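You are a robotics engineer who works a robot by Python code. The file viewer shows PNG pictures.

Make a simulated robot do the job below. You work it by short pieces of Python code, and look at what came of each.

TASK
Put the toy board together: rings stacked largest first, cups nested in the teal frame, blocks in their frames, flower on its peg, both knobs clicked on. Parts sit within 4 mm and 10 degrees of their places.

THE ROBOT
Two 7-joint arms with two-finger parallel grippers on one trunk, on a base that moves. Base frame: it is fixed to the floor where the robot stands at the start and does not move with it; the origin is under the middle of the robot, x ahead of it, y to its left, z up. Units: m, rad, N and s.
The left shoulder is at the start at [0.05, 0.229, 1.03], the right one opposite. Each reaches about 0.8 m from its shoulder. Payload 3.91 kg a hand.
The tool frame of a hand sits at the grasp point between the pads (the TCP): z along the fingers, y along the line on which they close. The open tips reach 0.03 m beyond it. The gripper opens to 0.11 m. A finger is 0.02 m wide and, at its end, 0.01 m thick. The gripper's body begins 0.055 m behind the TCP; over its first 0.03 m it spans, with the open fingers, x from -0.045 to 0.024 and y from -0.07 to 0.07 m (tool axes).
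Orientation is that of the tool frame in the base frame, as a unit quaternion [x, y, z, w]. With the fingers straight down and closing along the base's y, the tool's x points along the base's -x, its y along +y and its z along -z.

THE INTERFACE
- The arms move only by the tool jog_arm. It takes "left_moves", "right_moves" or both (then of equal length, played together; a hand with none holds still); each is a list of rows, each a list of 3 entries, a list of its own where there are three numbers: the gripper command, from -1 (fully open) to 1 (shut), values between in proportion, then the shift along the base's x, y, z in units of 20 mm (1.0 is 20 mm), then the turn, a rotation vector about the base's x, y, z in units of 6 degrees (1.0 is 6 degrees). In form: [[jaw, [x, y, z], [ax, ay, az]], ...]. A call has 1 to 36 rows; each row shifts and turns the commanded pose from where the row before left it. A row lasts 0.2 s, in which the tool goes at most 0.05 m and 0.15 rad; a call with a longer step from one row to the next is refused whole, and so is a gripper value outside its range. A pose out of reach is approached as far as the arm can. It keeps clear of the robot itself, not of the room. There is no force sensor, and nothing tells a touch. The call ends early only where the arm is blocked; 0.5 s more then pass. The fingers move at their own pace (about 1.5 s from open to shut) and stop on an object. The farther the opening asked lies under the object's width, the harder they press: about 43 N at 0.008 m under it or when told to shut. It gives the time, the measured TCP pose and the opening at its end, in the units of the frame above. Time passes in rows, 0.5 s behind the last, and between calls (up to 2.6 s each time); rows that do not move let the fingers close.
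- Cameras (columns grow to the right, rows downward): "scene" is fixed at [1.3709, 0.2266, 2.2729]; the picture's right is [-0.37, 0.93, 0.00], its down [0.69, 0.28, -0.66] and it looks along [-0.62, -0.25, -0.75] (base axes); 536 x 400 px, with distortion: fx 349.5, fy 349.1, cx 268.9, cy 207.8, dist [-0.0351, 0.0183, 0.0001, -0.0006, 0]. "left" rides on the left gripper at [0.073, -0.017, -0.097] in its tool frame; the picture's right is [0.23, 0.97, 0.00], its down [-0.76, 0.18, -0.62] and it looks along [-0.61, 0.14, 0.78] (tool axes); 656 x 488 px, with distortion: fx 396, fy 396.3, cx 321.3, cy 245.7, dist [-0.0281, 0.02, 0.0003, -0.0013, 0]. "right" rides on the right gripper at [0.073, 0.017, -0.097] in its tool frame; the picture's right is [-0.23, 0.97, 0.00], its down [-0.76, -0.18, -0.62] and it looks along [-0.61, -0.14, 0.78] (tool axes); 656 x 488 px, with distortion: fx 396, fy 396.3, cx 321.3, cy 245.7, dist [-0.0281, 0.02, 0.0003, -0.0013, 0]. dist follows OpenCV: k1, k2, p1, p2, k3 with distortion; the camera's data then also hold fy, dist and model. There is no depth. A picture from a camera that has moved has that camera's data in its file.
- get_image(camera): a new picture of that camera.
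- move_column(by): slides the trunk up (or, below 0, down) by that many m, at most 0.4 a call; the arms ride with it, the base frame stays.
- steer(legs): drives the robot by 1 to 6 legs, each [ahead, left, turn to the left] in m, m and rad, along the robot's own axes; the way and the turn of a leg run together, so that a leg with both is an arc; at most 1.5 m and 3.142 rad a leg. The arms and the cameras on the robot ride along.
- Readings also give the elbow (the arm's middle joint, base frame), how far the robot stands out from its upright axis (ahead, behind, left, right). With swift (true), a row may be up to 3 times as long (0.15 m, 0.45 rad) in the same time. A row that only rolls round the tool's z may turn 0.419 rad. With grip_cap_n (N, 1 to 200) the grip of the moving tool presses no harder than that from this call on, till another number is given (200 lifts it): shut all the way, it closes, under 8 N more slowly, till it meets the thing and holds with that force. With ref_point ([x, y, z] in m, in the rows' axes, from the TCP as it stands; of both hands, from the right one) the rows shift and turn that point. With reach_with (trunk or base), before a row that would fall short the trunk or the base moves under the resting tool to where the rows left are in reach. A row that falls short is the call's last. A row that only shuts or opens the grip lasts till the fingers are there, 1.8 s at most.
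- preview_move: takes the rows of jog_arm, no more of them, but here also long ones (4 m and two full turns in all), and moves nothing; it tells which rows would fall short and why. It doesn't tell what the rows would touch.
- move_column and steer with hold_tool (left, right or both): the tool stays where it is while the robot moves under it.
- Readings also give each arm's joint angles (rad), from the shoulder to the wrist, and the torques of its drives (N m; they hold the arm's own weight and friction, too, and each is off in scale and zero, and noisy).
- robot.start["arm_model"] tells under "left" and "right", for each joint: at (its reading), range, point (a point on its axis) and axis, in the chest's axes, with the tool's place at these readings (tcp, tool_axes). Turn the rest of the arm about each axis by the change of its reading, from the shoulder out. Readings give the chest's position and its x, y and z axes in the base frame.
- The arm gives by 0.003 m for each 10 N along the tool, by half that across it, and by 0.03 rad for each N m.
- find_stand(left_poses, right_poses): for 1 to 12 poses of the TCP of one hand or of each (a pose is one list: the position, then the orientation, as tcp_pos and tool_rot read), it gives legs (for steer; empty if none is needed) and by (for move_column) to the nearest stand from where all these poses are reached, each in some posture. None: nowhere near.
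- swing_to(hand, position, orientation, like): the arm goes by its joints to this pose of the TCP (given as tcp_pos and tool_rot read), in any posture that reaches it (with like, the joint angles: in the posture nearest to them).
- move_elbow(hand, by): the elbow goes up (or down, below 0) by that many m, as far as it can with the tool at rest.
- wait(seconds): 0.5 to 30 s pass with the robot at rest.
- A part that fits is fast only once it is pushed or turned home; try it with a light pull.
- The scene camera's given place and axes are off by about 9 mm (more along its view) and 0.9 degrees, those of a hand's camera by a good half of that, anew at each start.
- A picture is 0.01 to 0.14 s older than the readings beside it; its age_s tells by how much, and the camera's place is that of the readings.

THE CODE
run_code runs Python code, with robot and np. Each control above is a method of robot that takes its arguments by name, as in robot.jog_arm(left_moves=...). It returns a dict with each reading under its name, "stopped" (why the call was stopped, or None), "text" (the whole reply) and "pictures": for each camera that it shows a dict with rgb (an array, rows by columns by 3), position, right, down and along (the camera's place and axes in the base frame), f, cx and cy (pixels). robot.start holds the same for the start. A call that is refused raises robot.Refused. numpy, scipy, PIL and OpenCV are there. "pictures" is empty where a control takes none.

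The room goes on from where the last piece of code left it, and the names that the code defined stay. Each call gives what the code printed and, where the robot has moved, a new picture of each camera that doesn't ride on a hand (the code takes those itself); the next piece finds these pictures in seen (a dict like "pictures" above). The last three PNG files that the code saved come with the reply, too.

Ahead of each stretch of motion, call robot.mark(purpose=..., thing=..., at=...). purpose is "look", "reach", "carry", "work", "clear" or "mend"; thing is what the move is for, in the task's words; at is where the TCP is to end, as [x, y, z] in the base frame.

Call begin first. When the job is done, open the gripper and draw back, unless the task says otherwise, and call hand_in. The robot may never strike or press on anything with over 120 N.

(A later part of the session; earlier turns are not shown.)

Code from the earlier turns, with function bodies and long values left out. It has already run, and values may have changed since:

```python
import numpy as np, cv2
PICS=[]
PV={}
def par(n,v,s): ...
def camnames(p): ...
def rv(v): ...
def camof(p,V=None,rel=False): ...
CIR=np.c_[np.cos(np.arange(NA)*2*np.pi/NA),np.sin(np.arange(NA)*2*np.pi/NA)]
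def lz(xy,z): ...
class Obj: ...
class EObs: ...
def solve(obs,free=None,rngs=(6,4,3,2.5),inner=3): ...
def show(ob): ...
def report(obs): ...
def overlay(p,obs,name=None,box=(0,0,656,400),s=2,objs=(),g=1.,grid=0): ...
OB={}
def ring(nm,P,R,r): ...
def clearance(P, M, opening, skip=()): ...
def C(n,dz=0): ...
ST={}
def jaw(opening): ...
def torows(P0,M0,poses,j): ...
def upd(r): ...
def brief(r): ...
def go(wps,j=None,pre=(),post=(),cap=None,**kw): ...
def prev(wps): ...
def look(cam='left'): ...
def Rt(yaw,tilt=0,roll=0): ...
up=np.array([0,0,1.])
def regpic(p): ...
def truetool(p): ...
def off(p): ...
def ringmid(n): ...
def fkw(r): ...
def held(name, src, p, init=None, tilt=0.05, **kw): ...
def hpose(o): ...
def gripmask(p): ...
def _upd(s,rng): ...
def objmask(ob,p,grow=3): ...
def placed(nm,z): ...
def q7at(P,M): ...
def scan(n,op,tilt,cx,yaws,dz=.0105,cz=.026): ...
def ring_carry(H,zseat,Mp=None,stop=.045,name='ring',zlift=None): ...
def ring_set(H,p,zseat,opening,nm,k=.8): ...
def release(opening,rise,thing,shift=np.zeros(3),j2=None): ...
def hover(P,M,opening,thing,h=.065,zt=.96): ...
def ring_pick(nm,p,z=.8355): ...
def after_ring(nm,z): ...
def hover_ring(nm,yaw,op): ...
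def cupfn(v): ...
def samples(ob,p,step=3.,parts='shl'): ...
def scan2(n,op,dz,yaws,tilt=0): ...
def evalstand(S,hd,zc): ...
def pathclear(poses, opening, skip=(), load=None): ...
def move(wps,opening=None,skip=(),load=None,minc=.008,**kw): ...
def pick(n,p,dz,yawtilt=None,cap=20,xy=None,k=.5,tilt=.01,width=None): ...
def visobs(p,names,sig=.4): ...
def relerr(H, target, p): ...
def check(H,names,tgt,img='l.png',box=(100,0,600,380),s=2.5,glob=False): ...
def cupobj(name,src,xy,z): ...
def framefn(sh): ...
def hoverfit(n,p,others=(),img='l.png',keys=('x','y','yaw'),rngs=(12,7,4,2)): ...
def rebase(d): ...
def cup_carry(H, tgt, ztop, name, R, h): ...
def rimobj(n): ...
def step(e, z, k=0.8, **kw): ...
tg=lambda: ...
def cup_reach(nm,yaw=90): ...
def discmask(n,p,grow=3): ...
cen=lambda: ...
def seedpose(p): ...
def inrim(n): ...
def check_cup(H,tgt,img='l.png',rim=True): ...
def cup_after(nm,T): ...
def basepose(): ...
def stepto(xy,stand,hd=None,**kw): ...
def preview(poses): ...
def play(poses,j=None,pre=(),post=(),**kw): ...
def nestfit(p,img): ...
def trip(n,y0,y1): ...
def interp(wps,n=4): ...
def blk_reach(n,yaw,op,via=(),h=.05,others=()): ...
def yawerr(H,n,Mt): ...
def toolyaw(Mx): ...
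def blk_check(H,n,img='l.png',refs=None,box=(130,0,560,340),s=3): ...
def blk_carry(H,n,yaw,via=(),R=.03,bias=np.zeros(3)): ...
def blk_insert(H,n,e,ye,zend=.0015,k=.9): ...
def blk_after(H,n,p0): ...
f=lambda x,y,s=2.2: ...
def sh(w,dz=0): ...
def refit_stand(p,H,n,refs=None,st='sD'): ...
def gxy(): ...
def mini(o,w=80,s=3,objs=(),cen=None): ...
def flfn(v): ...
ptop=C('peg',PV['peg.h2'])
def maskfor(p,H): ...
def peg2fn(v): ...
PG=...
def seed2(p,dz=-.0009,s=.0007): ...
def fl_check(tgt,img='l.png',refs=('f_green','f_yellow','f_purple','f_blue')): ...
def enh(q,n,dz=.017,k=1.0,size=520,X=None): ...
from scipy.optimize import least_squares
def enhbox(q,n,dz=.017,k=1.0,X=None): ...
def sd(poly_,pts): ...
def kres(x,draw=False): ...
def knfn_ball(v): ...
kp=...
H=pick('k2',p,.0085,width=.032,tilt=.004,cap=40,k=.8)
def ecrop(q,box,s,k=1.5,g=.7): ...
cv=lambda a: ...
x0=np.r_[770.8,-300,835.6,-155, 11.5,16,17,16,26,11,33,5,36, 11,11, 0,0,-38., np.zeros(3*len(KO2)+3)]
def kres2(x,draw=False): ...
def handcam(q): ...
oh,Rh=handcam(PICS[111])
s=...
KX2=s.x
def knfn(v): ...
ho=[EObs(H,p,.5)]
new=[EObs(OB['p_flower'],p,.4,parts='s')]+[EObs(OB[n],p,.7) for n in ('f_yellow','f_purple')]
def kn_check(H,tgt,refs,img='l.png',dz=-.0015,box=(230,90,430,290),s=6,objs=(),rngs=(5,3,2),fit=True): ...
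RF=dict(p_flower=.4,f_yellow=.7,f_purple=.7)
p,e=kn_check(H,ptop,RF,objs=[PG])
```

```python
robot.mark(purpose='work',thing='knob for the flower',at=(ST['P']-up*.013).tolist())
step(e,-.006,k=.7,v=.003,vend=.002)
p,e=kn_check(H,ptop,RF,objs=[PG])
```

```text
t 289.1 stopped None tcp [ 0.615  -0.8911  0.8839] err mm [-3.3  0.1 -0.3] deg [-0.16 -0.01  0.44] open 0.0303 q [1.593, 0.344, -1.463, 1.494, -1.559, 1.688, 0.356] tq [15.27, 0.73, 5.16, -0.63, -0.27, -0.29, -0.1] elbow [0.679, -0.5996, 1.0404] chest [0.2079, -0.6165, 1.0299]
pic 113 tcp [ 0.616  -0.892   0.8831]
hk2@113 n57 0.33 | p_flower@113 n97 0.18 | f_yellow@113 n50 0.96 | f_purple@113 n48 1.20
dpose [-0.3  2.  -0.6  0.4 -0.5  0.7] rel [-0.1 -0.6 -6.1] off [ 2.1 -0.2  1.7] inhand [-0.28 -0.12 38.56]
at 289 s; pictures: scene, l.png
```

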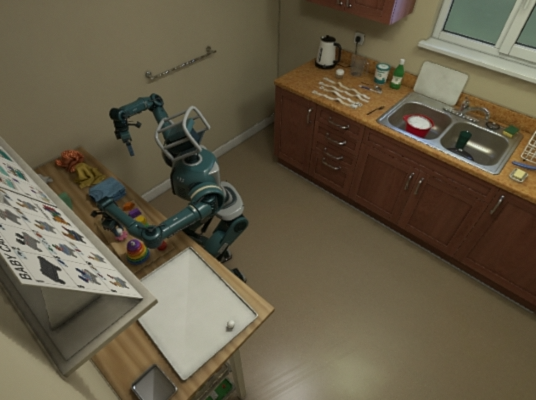

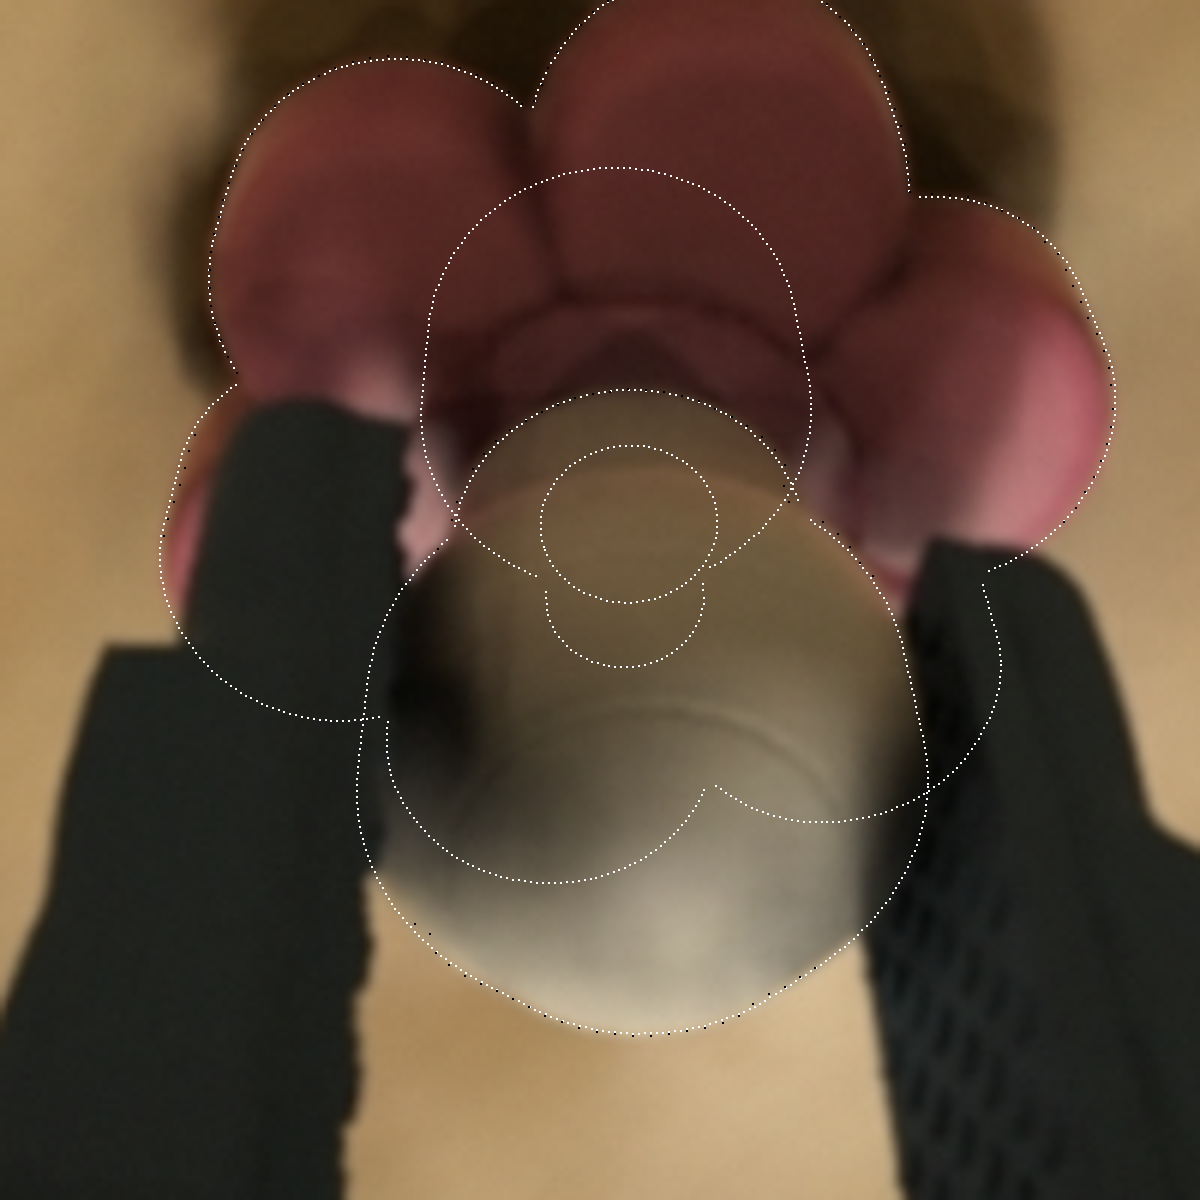

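```python
Pk=ST['P']+[0,.0002,0];zh=Pk[2]-.0045
go([(np.r_[Pk[:2],zh-.008],ST['M'])],v=.003,vend=.002)
p,e=kn_check(H,ptop,RF,objs=[PG]);ppress=p
```

```text
t 290.3 stopped None tcp [ 0.6152 -0.8907  0.8802] err mm [-3.1  0.3  8.5] deg [-0.16 -0.01  0.44] open 0.0303 q [1.585, 0.344, -1.466, 1.492, -1.567, 1.681, 0.354] tq [10.0, 0.14, 1.82, -1.42, -0.78, -0.95, -0.06] elbow [0.6803, -0.5988, 1.036] chest [0.2085, -0.6163, 1.0309]
pic 114 tcp [ 0.616  -0.8906  0.8798]
hk2@114 n57 0.31 | p_flower@114 n91 0.20 | f_yellow@114 n44 0.70 | f_purple@114 n25 0.26
dpose [-0.1  0.6 -1.7  0.2 -0.8  1.2] rel [  0.   -0.5 -10.5] off [ 1.8 -0.  -6.5] inhand [-0.35 -0.05 38.59]
at 290 s; pictures: scene, l.png
```

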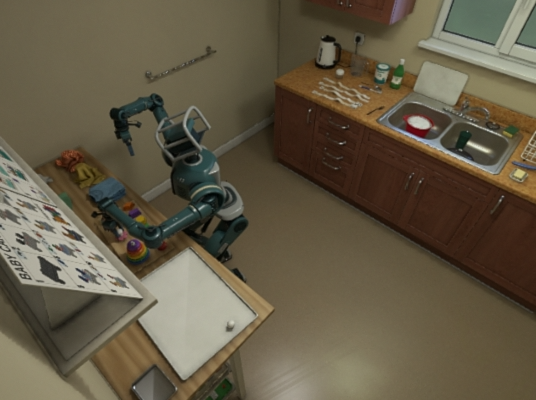

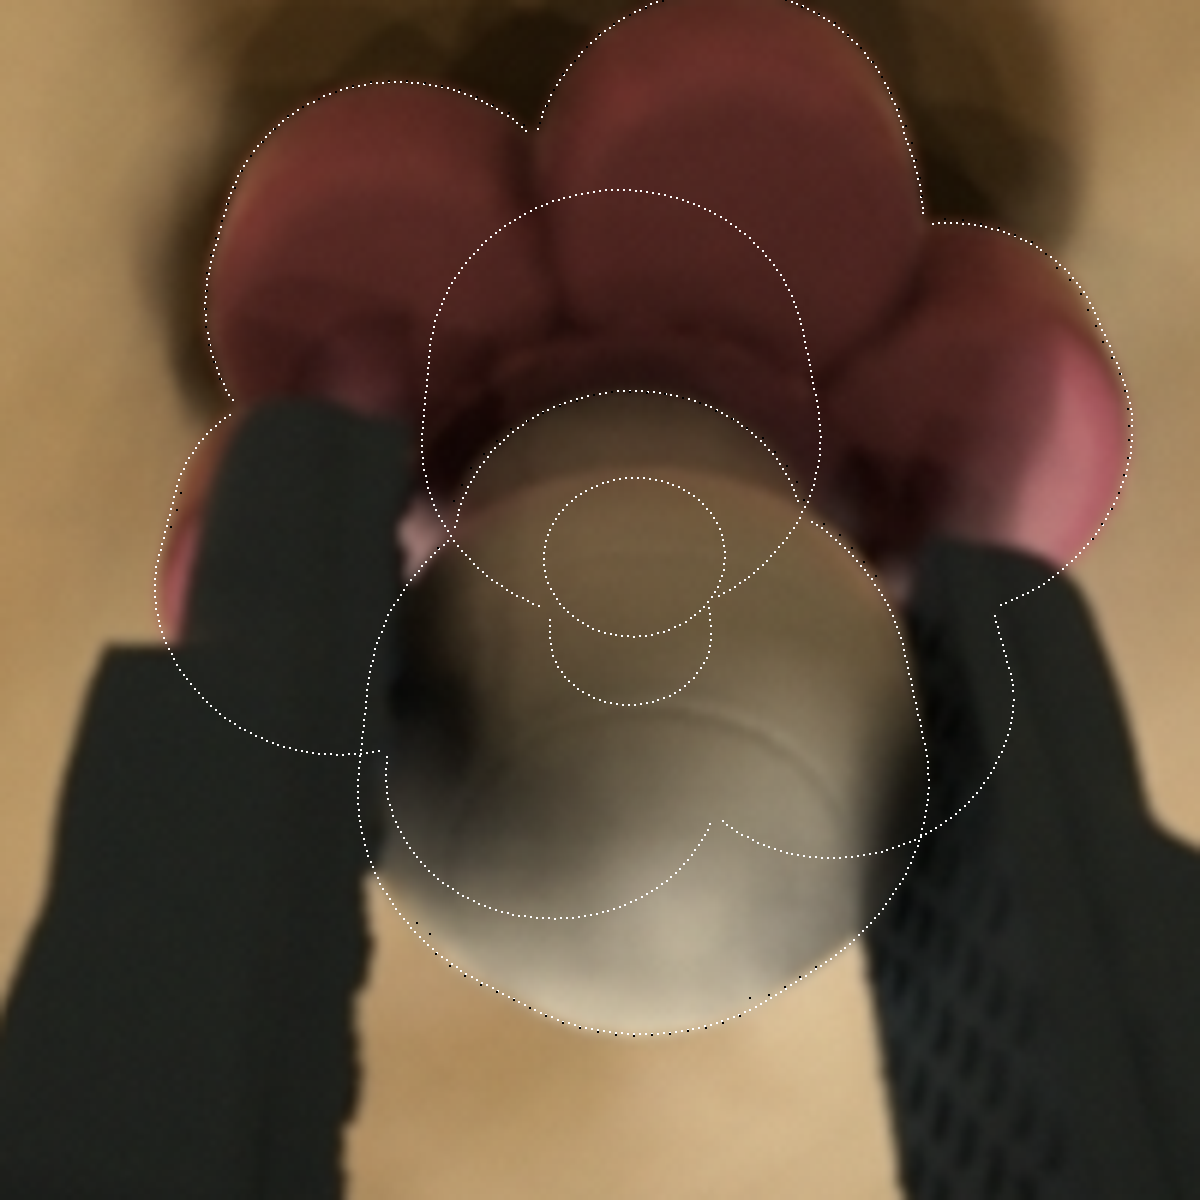

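```python
AM=robot.start['arm_model']['left'];print(AM if len(str(AM))<2500 else str(AM)[:2500])
r=ST['r'];print([k for k in r if 'left' in k])
```

```text
{'at': [1.96123, -0.08796, -1.22243, 1.139, -1.32034, 2.00067, -1.79053], 'range': [[-1.15192, 2.96706], [-0.40143, 2.56563], [-2.56563, 2.56563], [0.03491, 2.51327], [-2.86234, 2.86234], [-2.00713, 2.00713], [-3.00197, 3.00197]], 'point': [[0.05, 0.1646, 0.0], [0.05, 0.229, 0.0], [0.1357, 0.2208, 0.0353], [0.3314, 0.1831, 0.1232], [0.3689, 0.1041, 0.1677], [0.4094, -0.0768, 0.2528], [0.4094, -0.0768, 0.1978]], 'axis': [[0.0, -1.0, 0.0], [-0.3806, 0.0, 0.9247], [-0.9212, 0.0878, -0.3791], [0.33, -0.34, -0.8806], [-0.1983, 0.8871, -0.4168], [0.9759, 0.2181, 0.0], [0.0, 0.0, 1.0]], 'slides': [False, False, False, False, False, False, False], 'tcp': [0.4094, -0.0768, 0.0628], 'tool_axes': [[-1.0, -0.0001, 0.0], [-0.0001, 1.0, 0.0], [0.0, 0.0, -1.0]]}
['left_tcp_pos', 'left_tool_rot', 'left_opening', 'left_joint angles', 'left_joint torques', 'left_elbow', "left joints allow a turn about the tool's z of", 'trunk travel left (down, up)']
at 290 s; pictures: none, as the robot has not moved
```

```python
def jac(q):
    Rr=np.eye(3);t=np.zeros(3);ax=[];pt=[]
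    for i in range(7):
        a=Rr@np.array(AM['axis'][i]);c=Rr@np.array(AM['point'][i])+t;ax.append(a);pt.append(c)
        Q=rv(a*(q[i]-AM['at'][i]));Rr=Q@Rr;t=Q@(t-c)+c
    T=Rr@np.array(AM['tcp'])+t;return np.array([np.cross(a,T-up*.03-c) for a,c in zip(ax,pt)])
def force(tq,tq0,q=None):
    J=jac(ST['r']['left_joint angles'] if q is None else q);w=1/np.array([.45,.5,.2,.35,.08,.06,.05]);d=np.array(tq)-tq0
    return -np.linalg.lstsq(J*w[:,None],d*w,rcond=None)[0],J[:,2]
tq0=np.mean([[15.56,1.15,4.93,-.76,-.24,-.24,-.07],[16.36,.01,4.93,-1.23,-.19,-.14,-.06],[15.27,.73,5.16,-.63,-.27,-.29,-.1]],0)
print(force(ST['r']['left_joint torques'],tq0))
```

```text
(array([-3.5398,  2.1098, 12.6447]), array([ 0.439 ,  0.0025,  0.3155,  0.0008, -0.0002,  0.    , -0.    ]))
at 290 s; pictures: none, as the robot has not moved
```

```python
go([(np.r_[Pk[:2],zh-.014],ST['M'])],v=.003,vend=.002)
print(force(ST['r']['left_joint torques'],tq0)[0])
p,e=kn_check(H,ptop,RF,objs=[PG]);ppress2=p
def shift(pa,pb,box=(250,90,430,150)):
    a=cv2.cvtColor(pa['rgb'],cv2.COLOR_RGB2LAB).astype(np.float32)[box[1]:box[3],box[0]:box[2],1];b=cv2.cvtColor(pb['rgb'],cv2.COLOR_RGB2LAB).astype(np.float32)[box[1]:box[3],box[0]:box[2],1]
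    W=np.eye(2,3,dtype=np.float32);cc,W=cv2.findTransformECC(a,b,W,cv2.MOTION_TRANSLATION,(3,100,1e-6),None,3);return W[:,2].round(2),round(cc,3)
print('flower shift in picture',shift(ppress,p),'(113 to 114:',shift(PICS[113],PICS[114]),')')
```

```text
t 291.1 stopped None tcp [ 0.6152 -0.8907  0.8802] err mm [-3.1  0.3 14.5] deg [-0.08 -0.08  0.44] open 0.0303 q [1.583, 0.344, -1.466, 1.491, -1.569, 1.679, 0.353] tq [5.33, -0.46, -1.5, -1.97, -0.8, -1.26, -0.1] elbow [0.6803, -0.5988, 1.036] chest [0.208, -0.6159, 1.0309]
[-4.3449  3.3214 23.8805]
pic 115 tcp [ 0.616  -0.8905  0.8798]
hk2@115 n57 0.27 | p_flower@115 n90 0.19 | f_yellow@115 n34 0.52 | f_purple@115 n23 0.27
dpose [-0.1  0.6 -1.7  0.2 -0.9  1.2] rel [  0.   -0.5 -10.6] off [  1.9  -0.1 -12.4] inhand [-0.34 -0.06 38.57]
flower shift in picture (array([-0.01,  0.05], dtype=float32), 0.983) (113 to 114: (array([0.92, 3.02], dtype=float32), 0.981) )
at 291 s; pictures: scene, l.png
```

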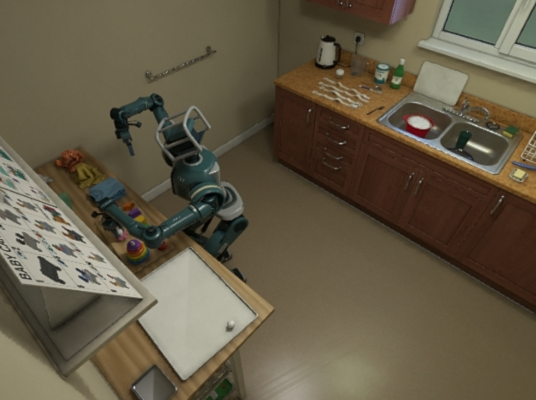

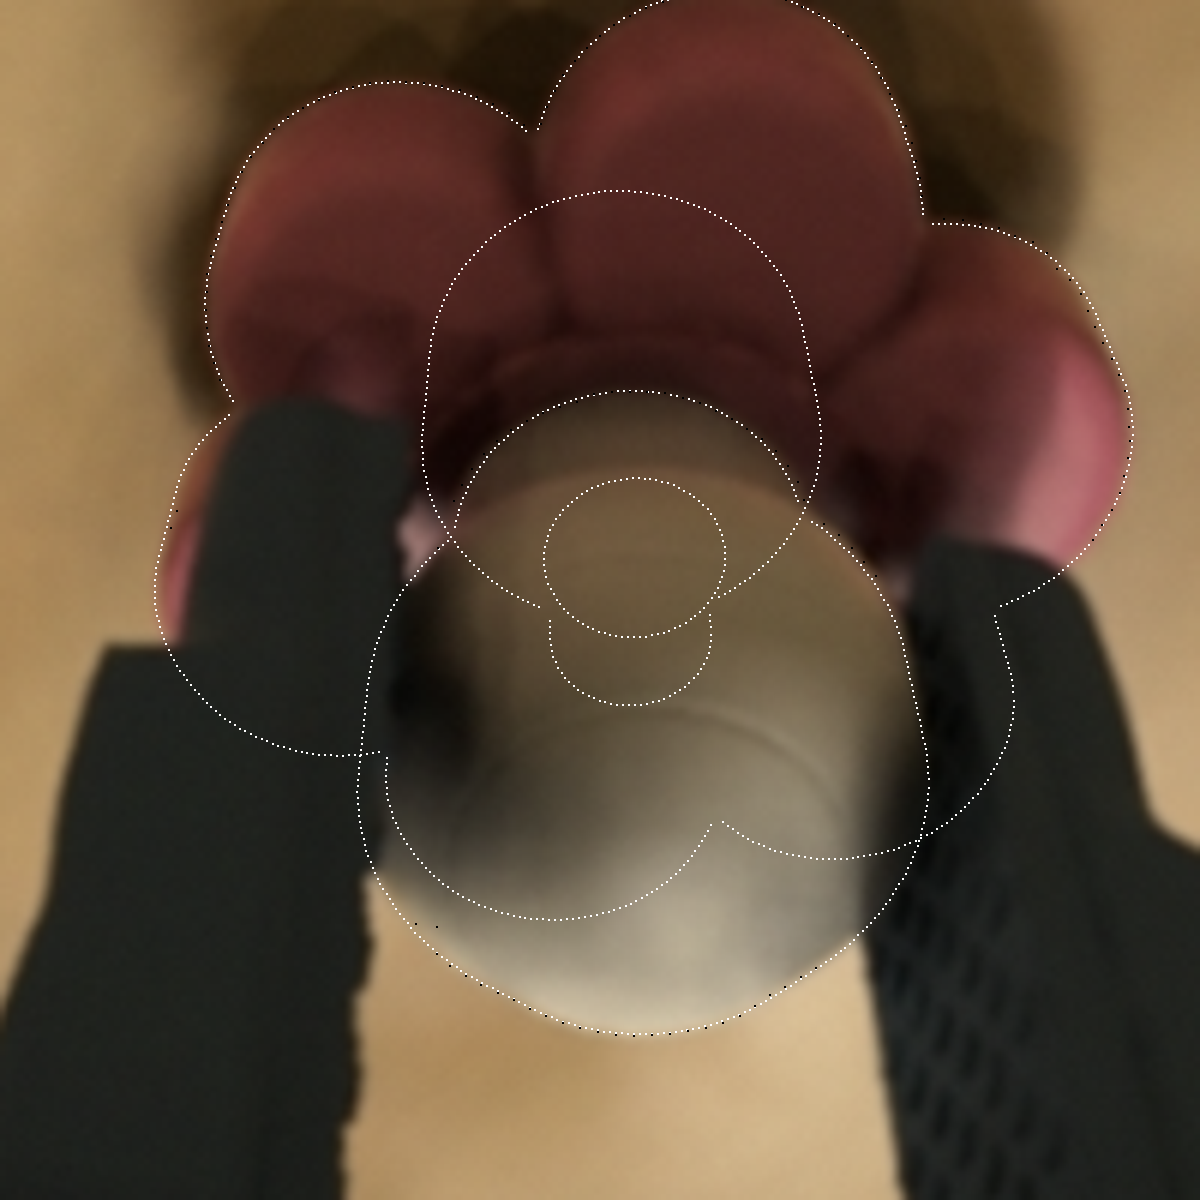

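```python
go([(np.r_[Pk[:2],zh+.0032],ST['M'])],v=.005,vend=.002)
print(force(ST['r']['left_joint torques'],tq0)[0])
p,e=kn_check(H,ptop,RF,objs=[PG])
print('flower shift in picture',shift(ppress2,p))
```

```text
t 292.8 stopped None tcp [ 0.6175 -0.8907  0.8837] err mm [-0.8  0.3  0.8] deg [0.   0.   0.44] open 0.0303 q [1.592, 0.346, -1.461, 1.494, -1.56, 1.688, 0.356] tq [15.38, 0.26, 4.84, -1.06, -0.28, -0.21, -0.07] elbow [0.6775, -0.5984, 1.0398] chest [0.2091, -0.6167, 1.0288]
[-0.1452 -0.0792  0.6077]
pic 116 tcp [ 0.6158 -0.8923  0.8833]
hk2@116 n57 0.32 | p_flower@116 n93 0.20 | f_yellow@116 n45 0.78 | f_purple@116 n36 0.86
dpose [ 0.4  2.4 -1.3  0.4 -0.8  1. ] rel [ 0.2 -0.4 -6.6] off [ 1.6 -0.1  0.9] inhand [-0.3  -0.1  38.56]
flower shift in picture (array([ 0.06, -3.65], dtype=float32), 0.735)
at 293 s; pictures: scene, l.png
```

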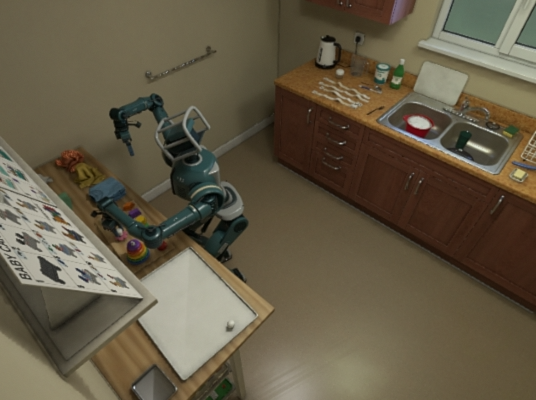

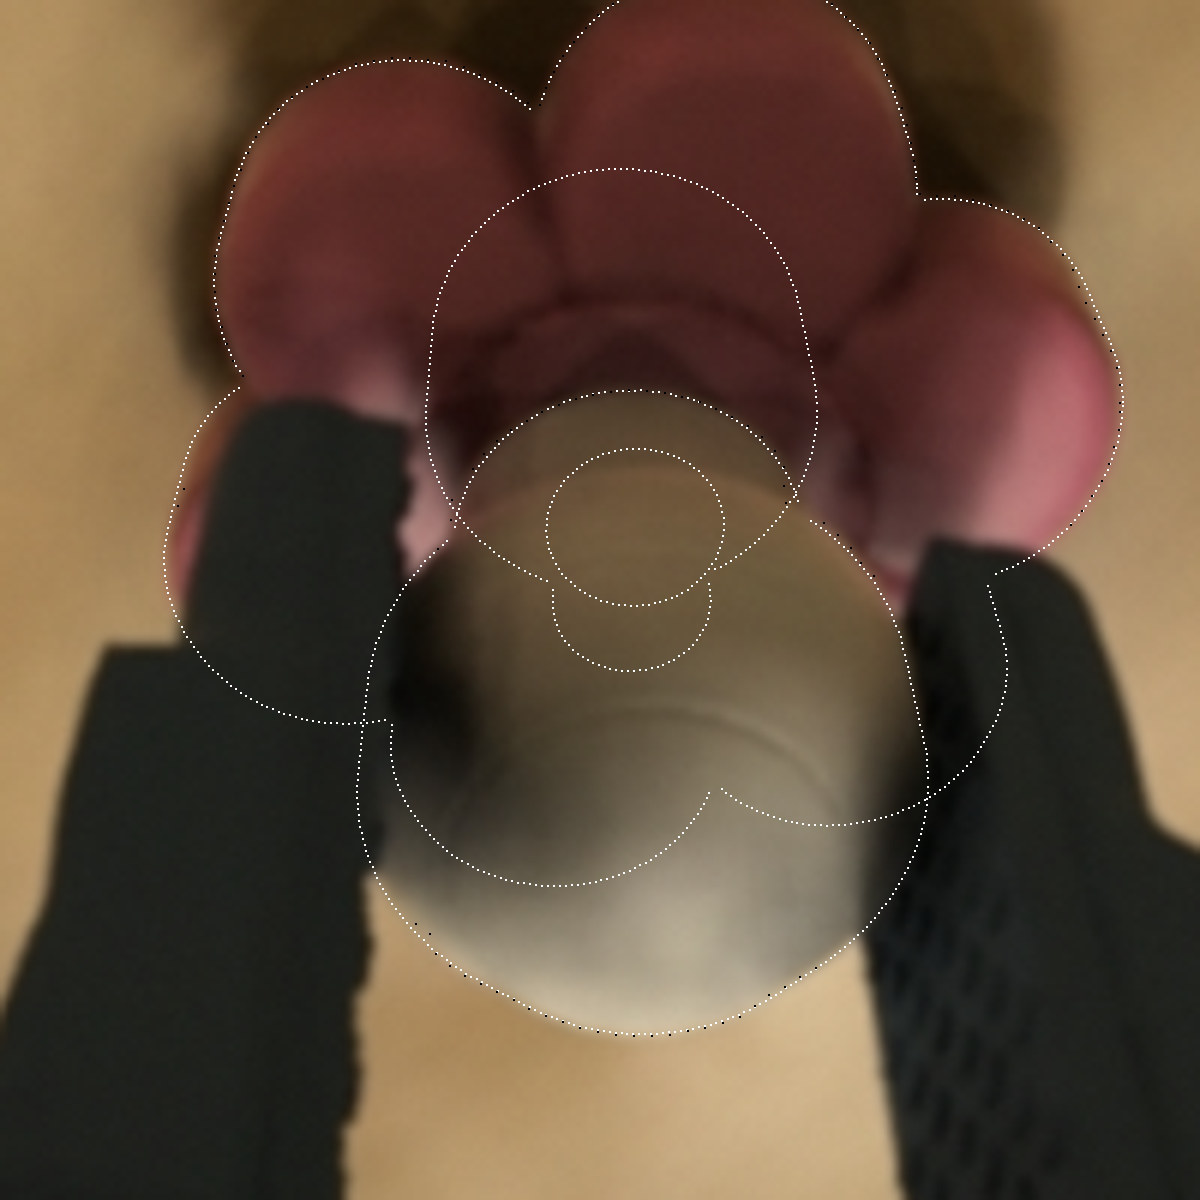

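```python
robot.mark(purpose='work',thing='knob for the flower',at=[float(Pk[0]),float(Pk[1]),float(zh)])
go([(np.r_[Pk[:2],zh+.019],ST['M'])],v=.007,vend=.003)
p,e=kn_check(H,ptop,RF,objs=[PG])
```

```text
t 293.8 stopped None tcp [ 0.6152 -0.8915  0.8988] err mm [-3.1 -0.5  0.1] deg [0.   0.   0.44] open 0.0303 q [1.616, 0.34, -1.445, 1.485, -1.539, 1.712, 0.354] tq [16.27, 0.02, 5.21, -1.44, -0.21, -0.19, -0.06] elbow [0.6763, -0.5956, 1.0439] chest [0.2091, -0.6167, 1.0288]
pic 117 tcp [ 0.6156 -0.8921  0.8989]
hk2@117 n58 0.21 | p_flower@117 n103 0.22 | f_yellow@117 n49 0.73 | f_purple@117 n59 0.72
dpose [ 0.5  2.2 -1.2  0.5 -0.5  0.4] rel [ 0.2 -0.4  9. ] off [ 1.6 -0.2  1. ] inhand [-0.36 -0.1  38.62]
at 294 s; pictures: scene, l.png
```

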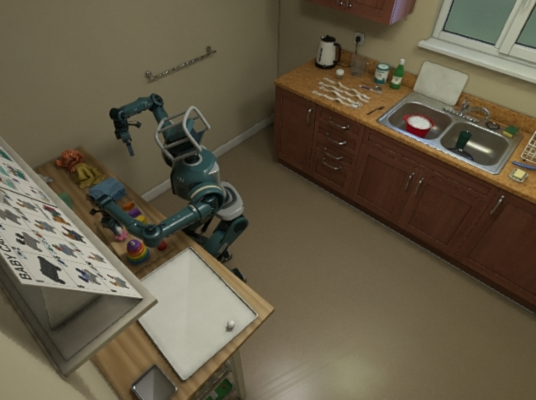

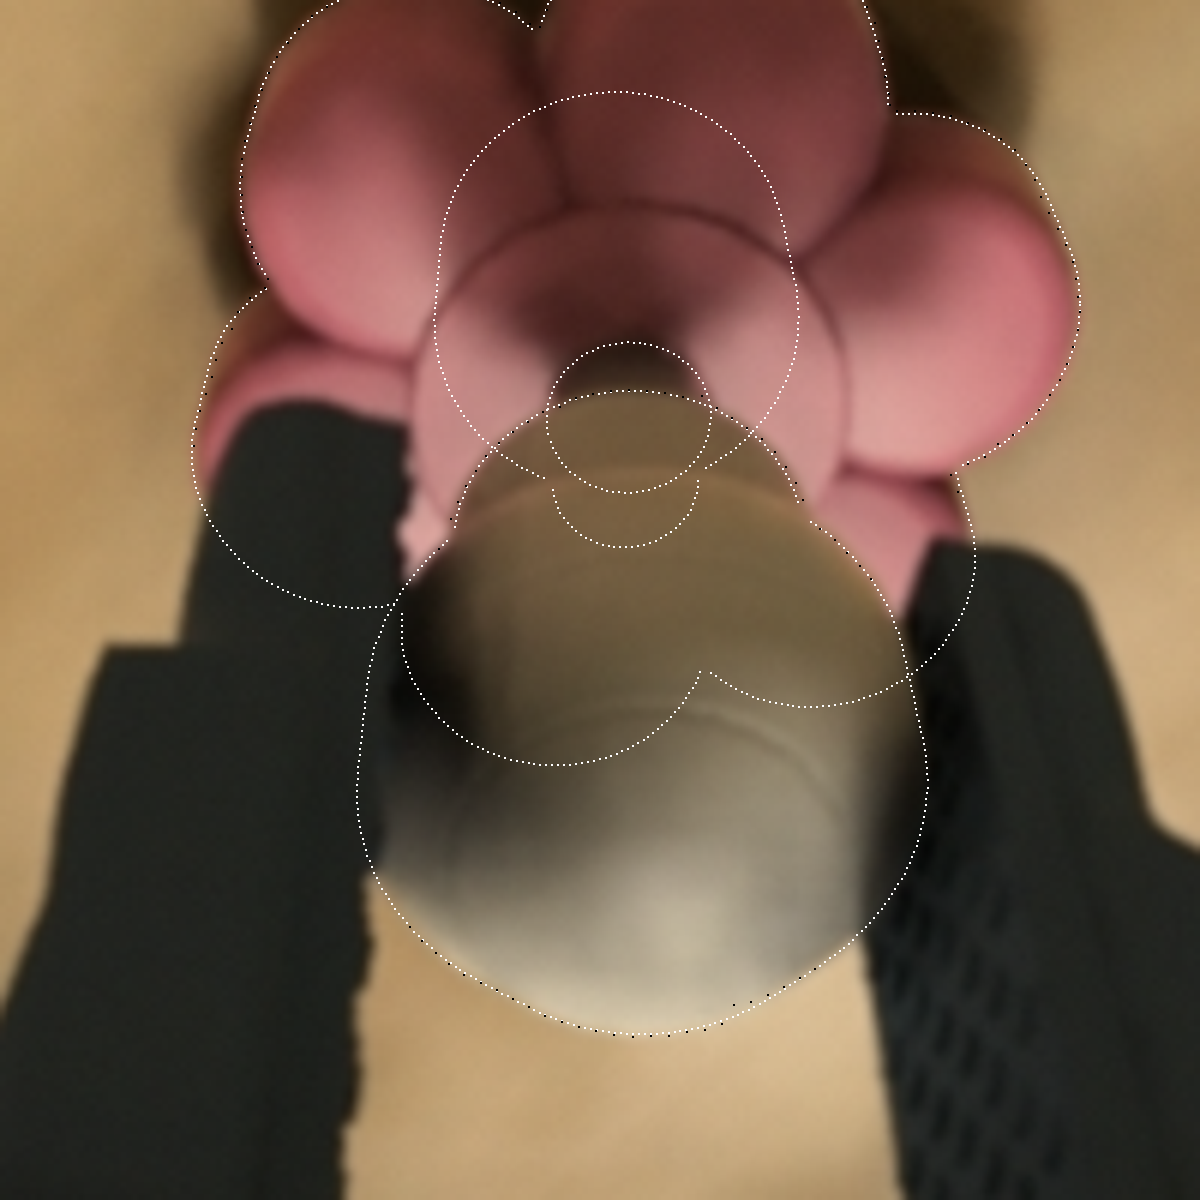

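```python
Pk=Pk+[-.0001,.0002,0]
go([(np.r_[Pk[:2],zh-.0195],ST['M'])],v=.004,vend=.003)
print(force(ST['r']['left_joint torques'],tq0)[0])
p,e=kn_check(H,ptop,RF,objs=[PG]);ppress3=p
print('flower shift in picture against the first press',shift(ppress2,p))
```

```text
t 295.9 stopped None tcp [ 0.6163 -0.8904  0.8792] err mm [-1.9  0.4 19. ] deg [-0.48 -0.18  0.37] open 0.0303 q [1.58, 0.347, -1.464, 1.496, -1.574, 1.672, 0.353] tq [-0.22, 0.5, -4.9, -1.0, -0.74, -0.89, -0.08] elbow [0.679, -0.5984, 1.0326] chest [0.2075, -0.6154, 1.0301]
[-3.3472  2.1925 34.3228]
pic 118 tcp [ 0.6153 -0.8909  0.8784]
hk2@118 n57 0.33 | p_flower@118 n91 0.24 | f_yellow@118 n46 0.65 | f_purple@118 n21 0.25
dpose [ 0.5  1.1 -0.4  0.2 -0.2  1.3] rel [ -0.   -0.5 -10.7] off [  1.9  -0.  -17.9] inhand [-0.47 -0.03 38.62]
flower shift in picture against the first press (array([-0.02,  0.55], dtype=float32), 0.996)
at 296 s; pictures: scene, l.png
```

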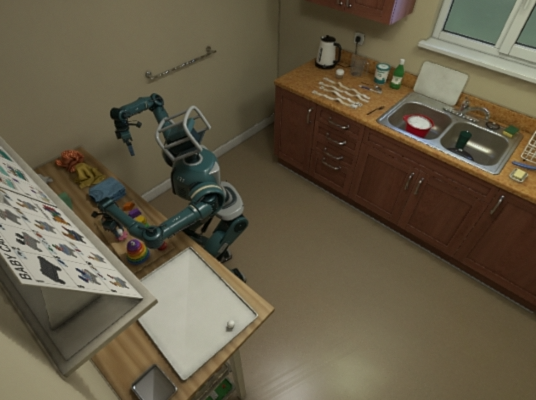

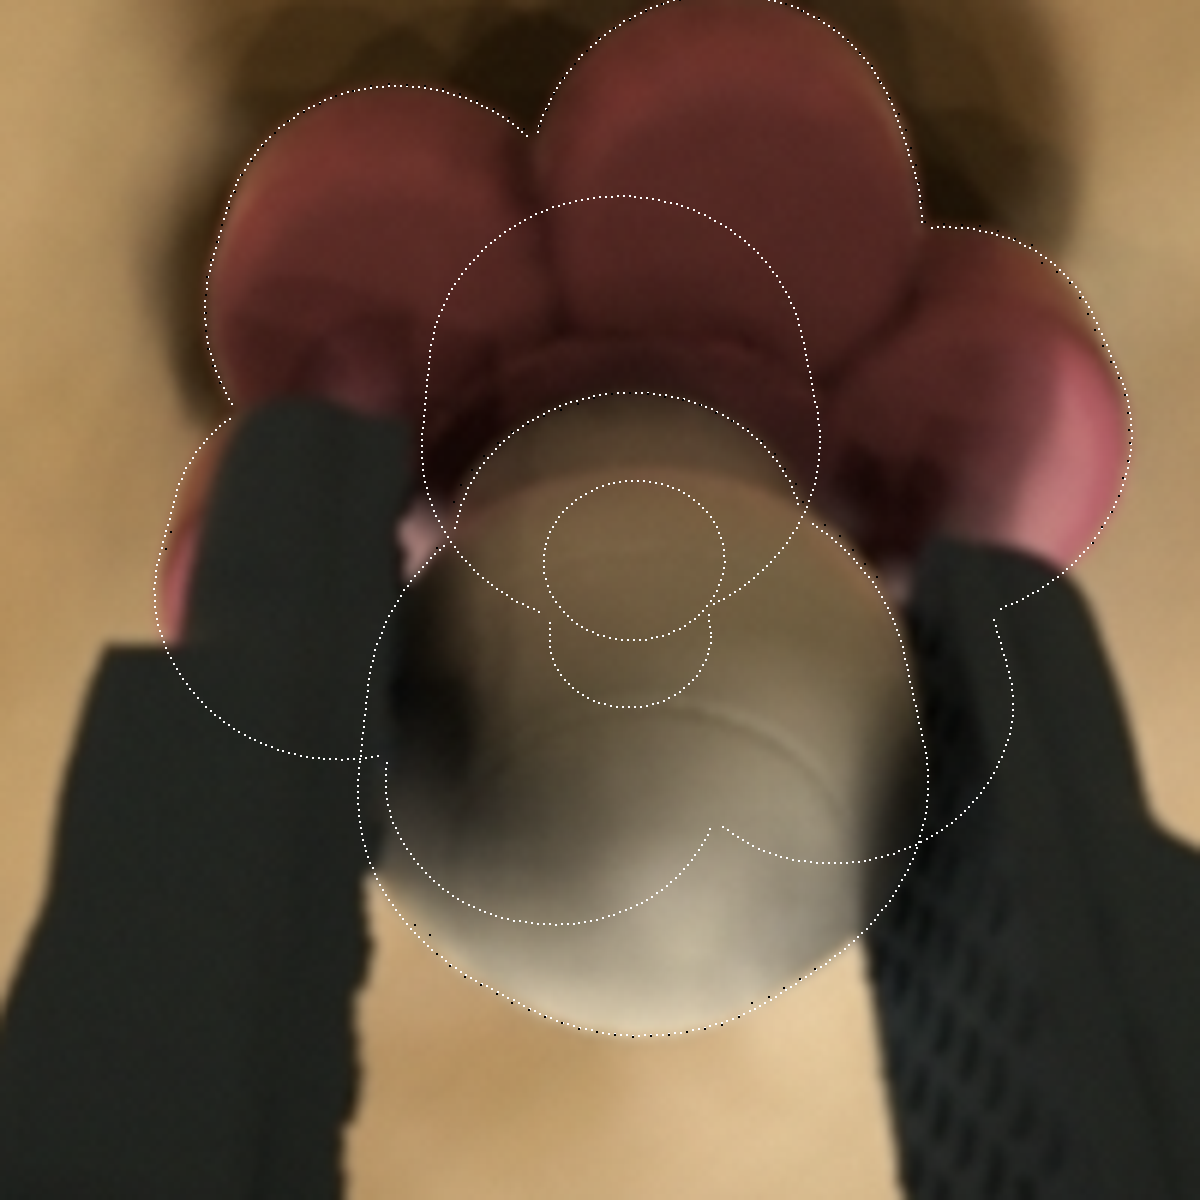

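```python
go([(np.r_[Pk[:2],zh+.0010],ST['M'])],v=.005,vend=.001,slow=(.004,.0015))
print(force(ST['r']['left_joint torques'],tq0)[0])
p,e=kn_check(H,ptop,RF,objs=[PG])
print('flower shift in picture',shift(ppress3,p),shift(ppress2,p))
```

```text
t 297.5 stopped None tcp [ 0.6163 -0.8905  0.8792] err mm [-1.9  0.3 -1.5] deg [-0.49 -0.02  0.28] open 0.0303 q [1.583, 0.349, -1.463, 1.503, -1.569, 1.677, 0.358] tq [17.34, 0.53, 5.48, -1.11, -0.26, -0.04, 0.02] elbow [0.6796, -0.5998, 1.0358] chest [0.2095, -0.6154, 1.0291]
[ 0.1941 -0.8363 -2.4717]
pic 119 tcp [ 0.616  -0.891   0.8803]
hk2@119 n57 0.30 | p_flower@119 n90 0.20 | f_yellow@119 n38 0.38 | f_purple@119 n31 0.37
dpose [-0.1  1.  -2.2  0.  -0.7  1.6] rel [  0.   -0.5 -10.6] off [1.7 0.1 2.6] inhand [-0.49 -0.05 38.62]
flower shift in picture (array([-0.07,  0.01], dtype=float32), 0.988) (array([-0.1 ,  0.57], dtype=float32), 0.981)
at 298 s; pictures: scene, l.png
```

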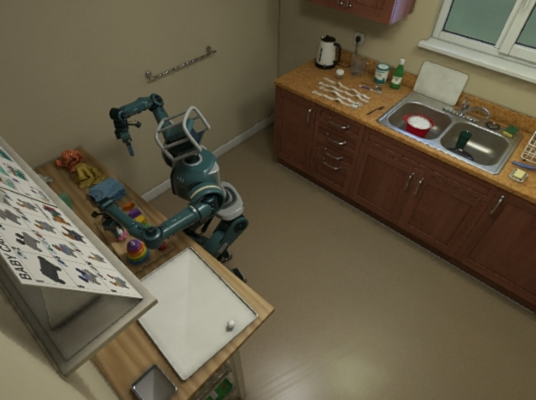

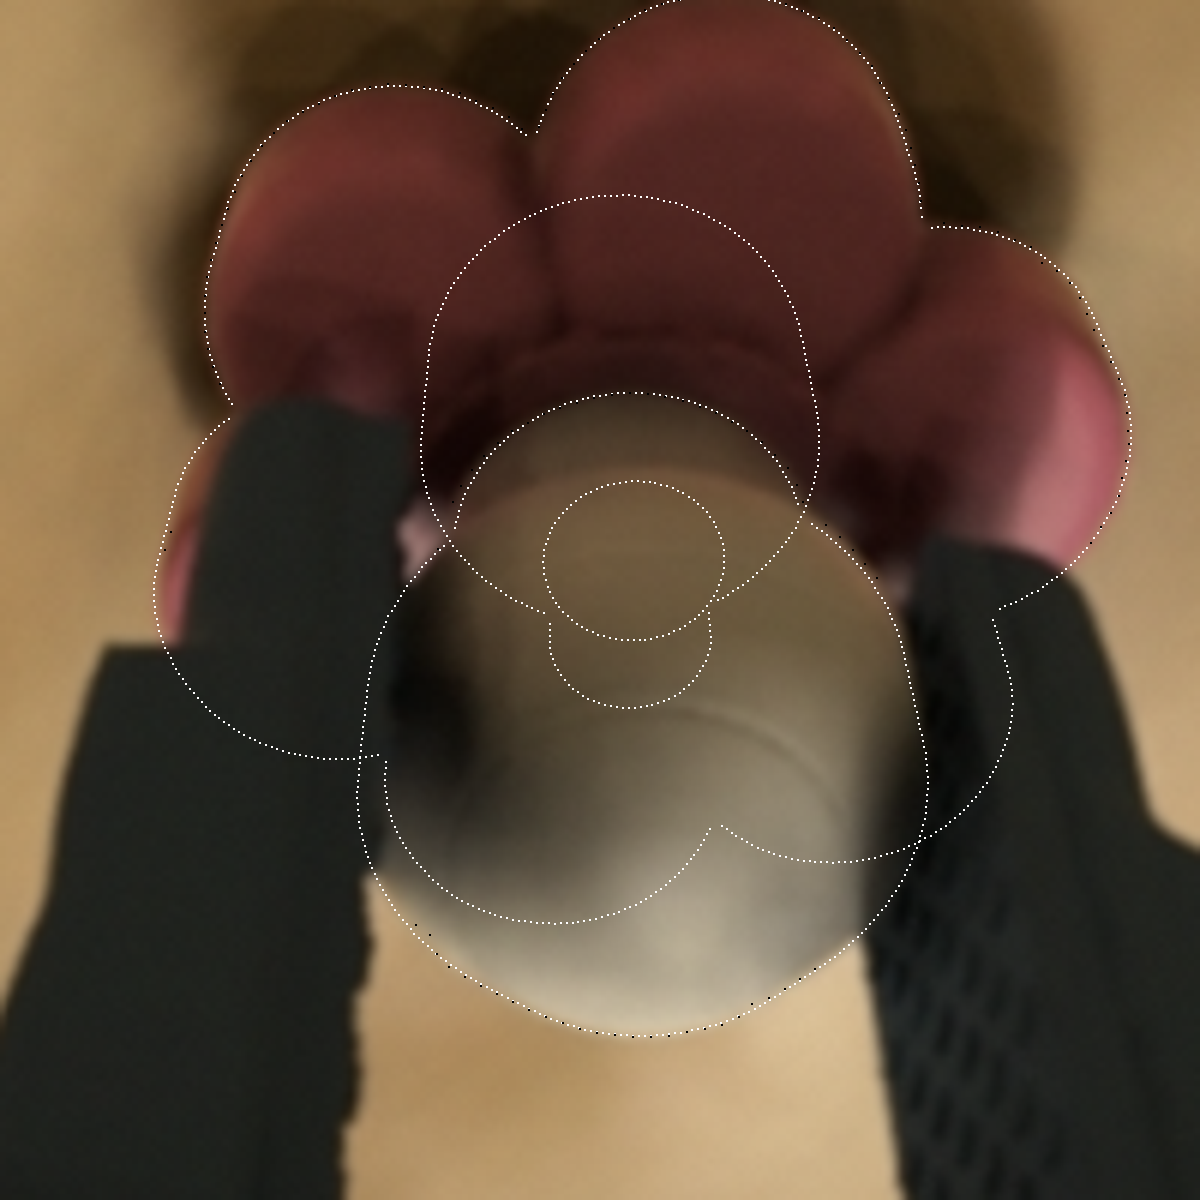

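```python
ppull=p
go([(np.r_[Pk[:2],zh+.0019],ST['M'])],v=.001,vend=.001)
print(force(ST['r']['left_joint torques'],tq0)[0])
p,e=kn_check(H,ptop,RF,objs=[PG])
print('flower shift in picture',shift(ppull,p),shift(ppress3,p))
```

```text
t 297.9 stopped None tcp [ 0.6164 -0.8905  0.8792] err mm [-1.8  0.3 -2.4] deg [-0.49 -0.02  0.28] open 0.0303 q [1.583, 0.349, -1.463, 1.503, -1.569, 1.677, 0.356] tq [18.7, 2.28, 6.5, -1.91, -0.5, 0.02, -0.12] elbow [0.6796, -0.5998, 1.0358] chest [0.2096, -0.6155, 1.0292]
[-0.9206 -1.7539 -5.7503]
pic 120 tcp [ 0.616  -0.8909  0.8803]
hk2@120 n57 0.28 | p_flower@120 n90 0.22 | f_yellow@120 n39 0.50 | f_purple@120 n33 0.35
dpose [-0.1  1.  -2.4  0.1 -0.8  1.4] rel [ -0.   -0.5 -10.7] off [1.7 0.1 3.6] inhand [-0.47 -0.03 38.62]
flower shift in picture (array([ 0.05, -0.44], dtype=float32), 0.698) (array([-0.04, -0.38], dtype=float32), 0.744)
at 298 s; pictures: scene, l.png
```

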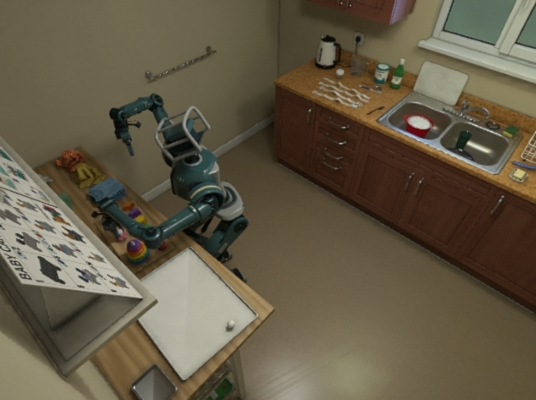

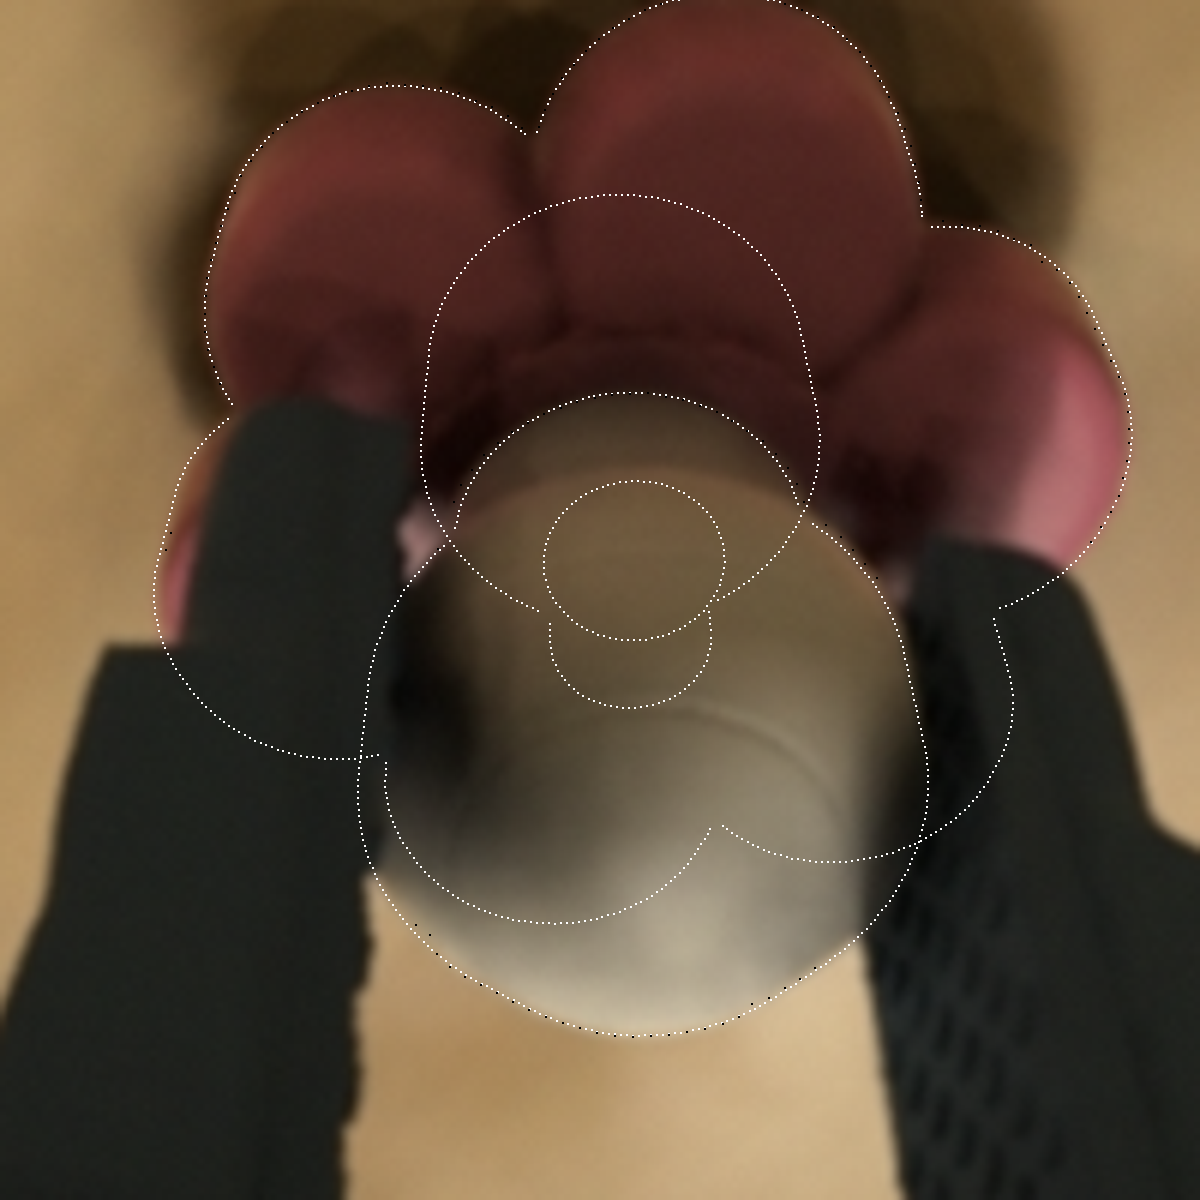

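```python
q=look();print(ST['r']['left_joint angles'],ST['r']['left_joint torques'],shift(ppull,q))
seed2(q,dz=-.002);maskfor(q,H);nw=[EObs(OB['p_flower'],q,.4,parts='s')];solve(nw,free=lambda m:m.startswith('p%d_'%q['id']),rngs=(5,3,2));eq=relerr(H,ptop,q);print(eq*1000)
assert eq[2]<-.0096
Pn=np.r_[Pk[:2],zh-.0005];robot.mark(purpose='clear',thing='knob for the flower',at=(Pn+up*.05).tolist())
go([(Pn,ST['M'])],v=.003,vend=.003)
release(.05,.05,'knob for the flower')
p=look();seed2(p,dz=-.0015)
PK=Obj('p_k2','custom',dict(x=par('p_k2.x',ptop[0],.002),y=par('p_k2.y',ptop[1]-.0004,.002),z=par('p_k2.z',ptop[2]-.0106,.001),**kp),None);PK.fn=knfn;OB['p_k2']=PK
maskfor(p,PK);nw=[EObs(OB['p_flower'],p,.4,parts='s')]+[EObs(OB[n],p,.7) for n in ('f_yellow','f_purple')];solve(nw,free=lambda m:m.startswith('p%d_'%p['id']),rngs=(5,3,2))
t=[EObs(PK,p,.5,nomask=True)];solve(t,free=lambda m:m.startswith('p_k2.'),rngs=(4,3,2));report(nw+t);print('knob from peg tip',(C('p_k2')-ptop)*1000)
overlay(p,nw+t,'l.png',box=(230,50,430,250),s=5)
```

```text
pic 121 tcp [ 0.616  -0.8909  0.8803]
[1.583, 0.349, -1.463, 1.503, -1.569, 1.677, 0.356] [18.7, 2.28, 6.5, -1.91, -0.5, 0.02, -0.12] (array([ 0.02, -0.43], dtype=float32), 0.704)
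[  0.0274  -0.5387 -10.4535]
t 298.3 stopped None tcp [ 0.6164 -0.8905  0.8792] err mm [-1.8  0.3  0. ] deg [-0.49 -0.02  0.28] open 0.0303 q [1.583, 0.349, -1.463, 1.501, -1.569, 1.677, 0.356] tq [16.26, 1.42, 5.38, -2.25, -0.62, -0.01, -0.13] elbow [0.6796, -0.5998, 1.0358] chest [0.2093, -0.6154, 1.0293]
t 300.2 stopped None tcp [ 0.6169 -0.8899  0.9287] err mm [-1.3  0.9 -0.5] deg [0.07 0.25 0.28] open 0.0503 q [1.663, 0.332, -1.414, 1.459, -1.499, 1.766, 0.346] tq [15.71, 0.15, 4.96, -1.86, -0.21, -0.17, -0.07] elbow [0.676, -0.5992, 1.0606] chest [0.2095, -0.6154, 1.0292]
pic 122 tcp [ 0.618  -0.8909  0.9294]
p_flower@122 n112 0.17 | f_yellow@122 n39 0.99 | f_purple@122 n63 0.85 | p_k2@122 n77 0.18
knob from peg tip [  0.0794  -0.6092 -10.245 ]
at 300 s; pictures: scene, l.png
```

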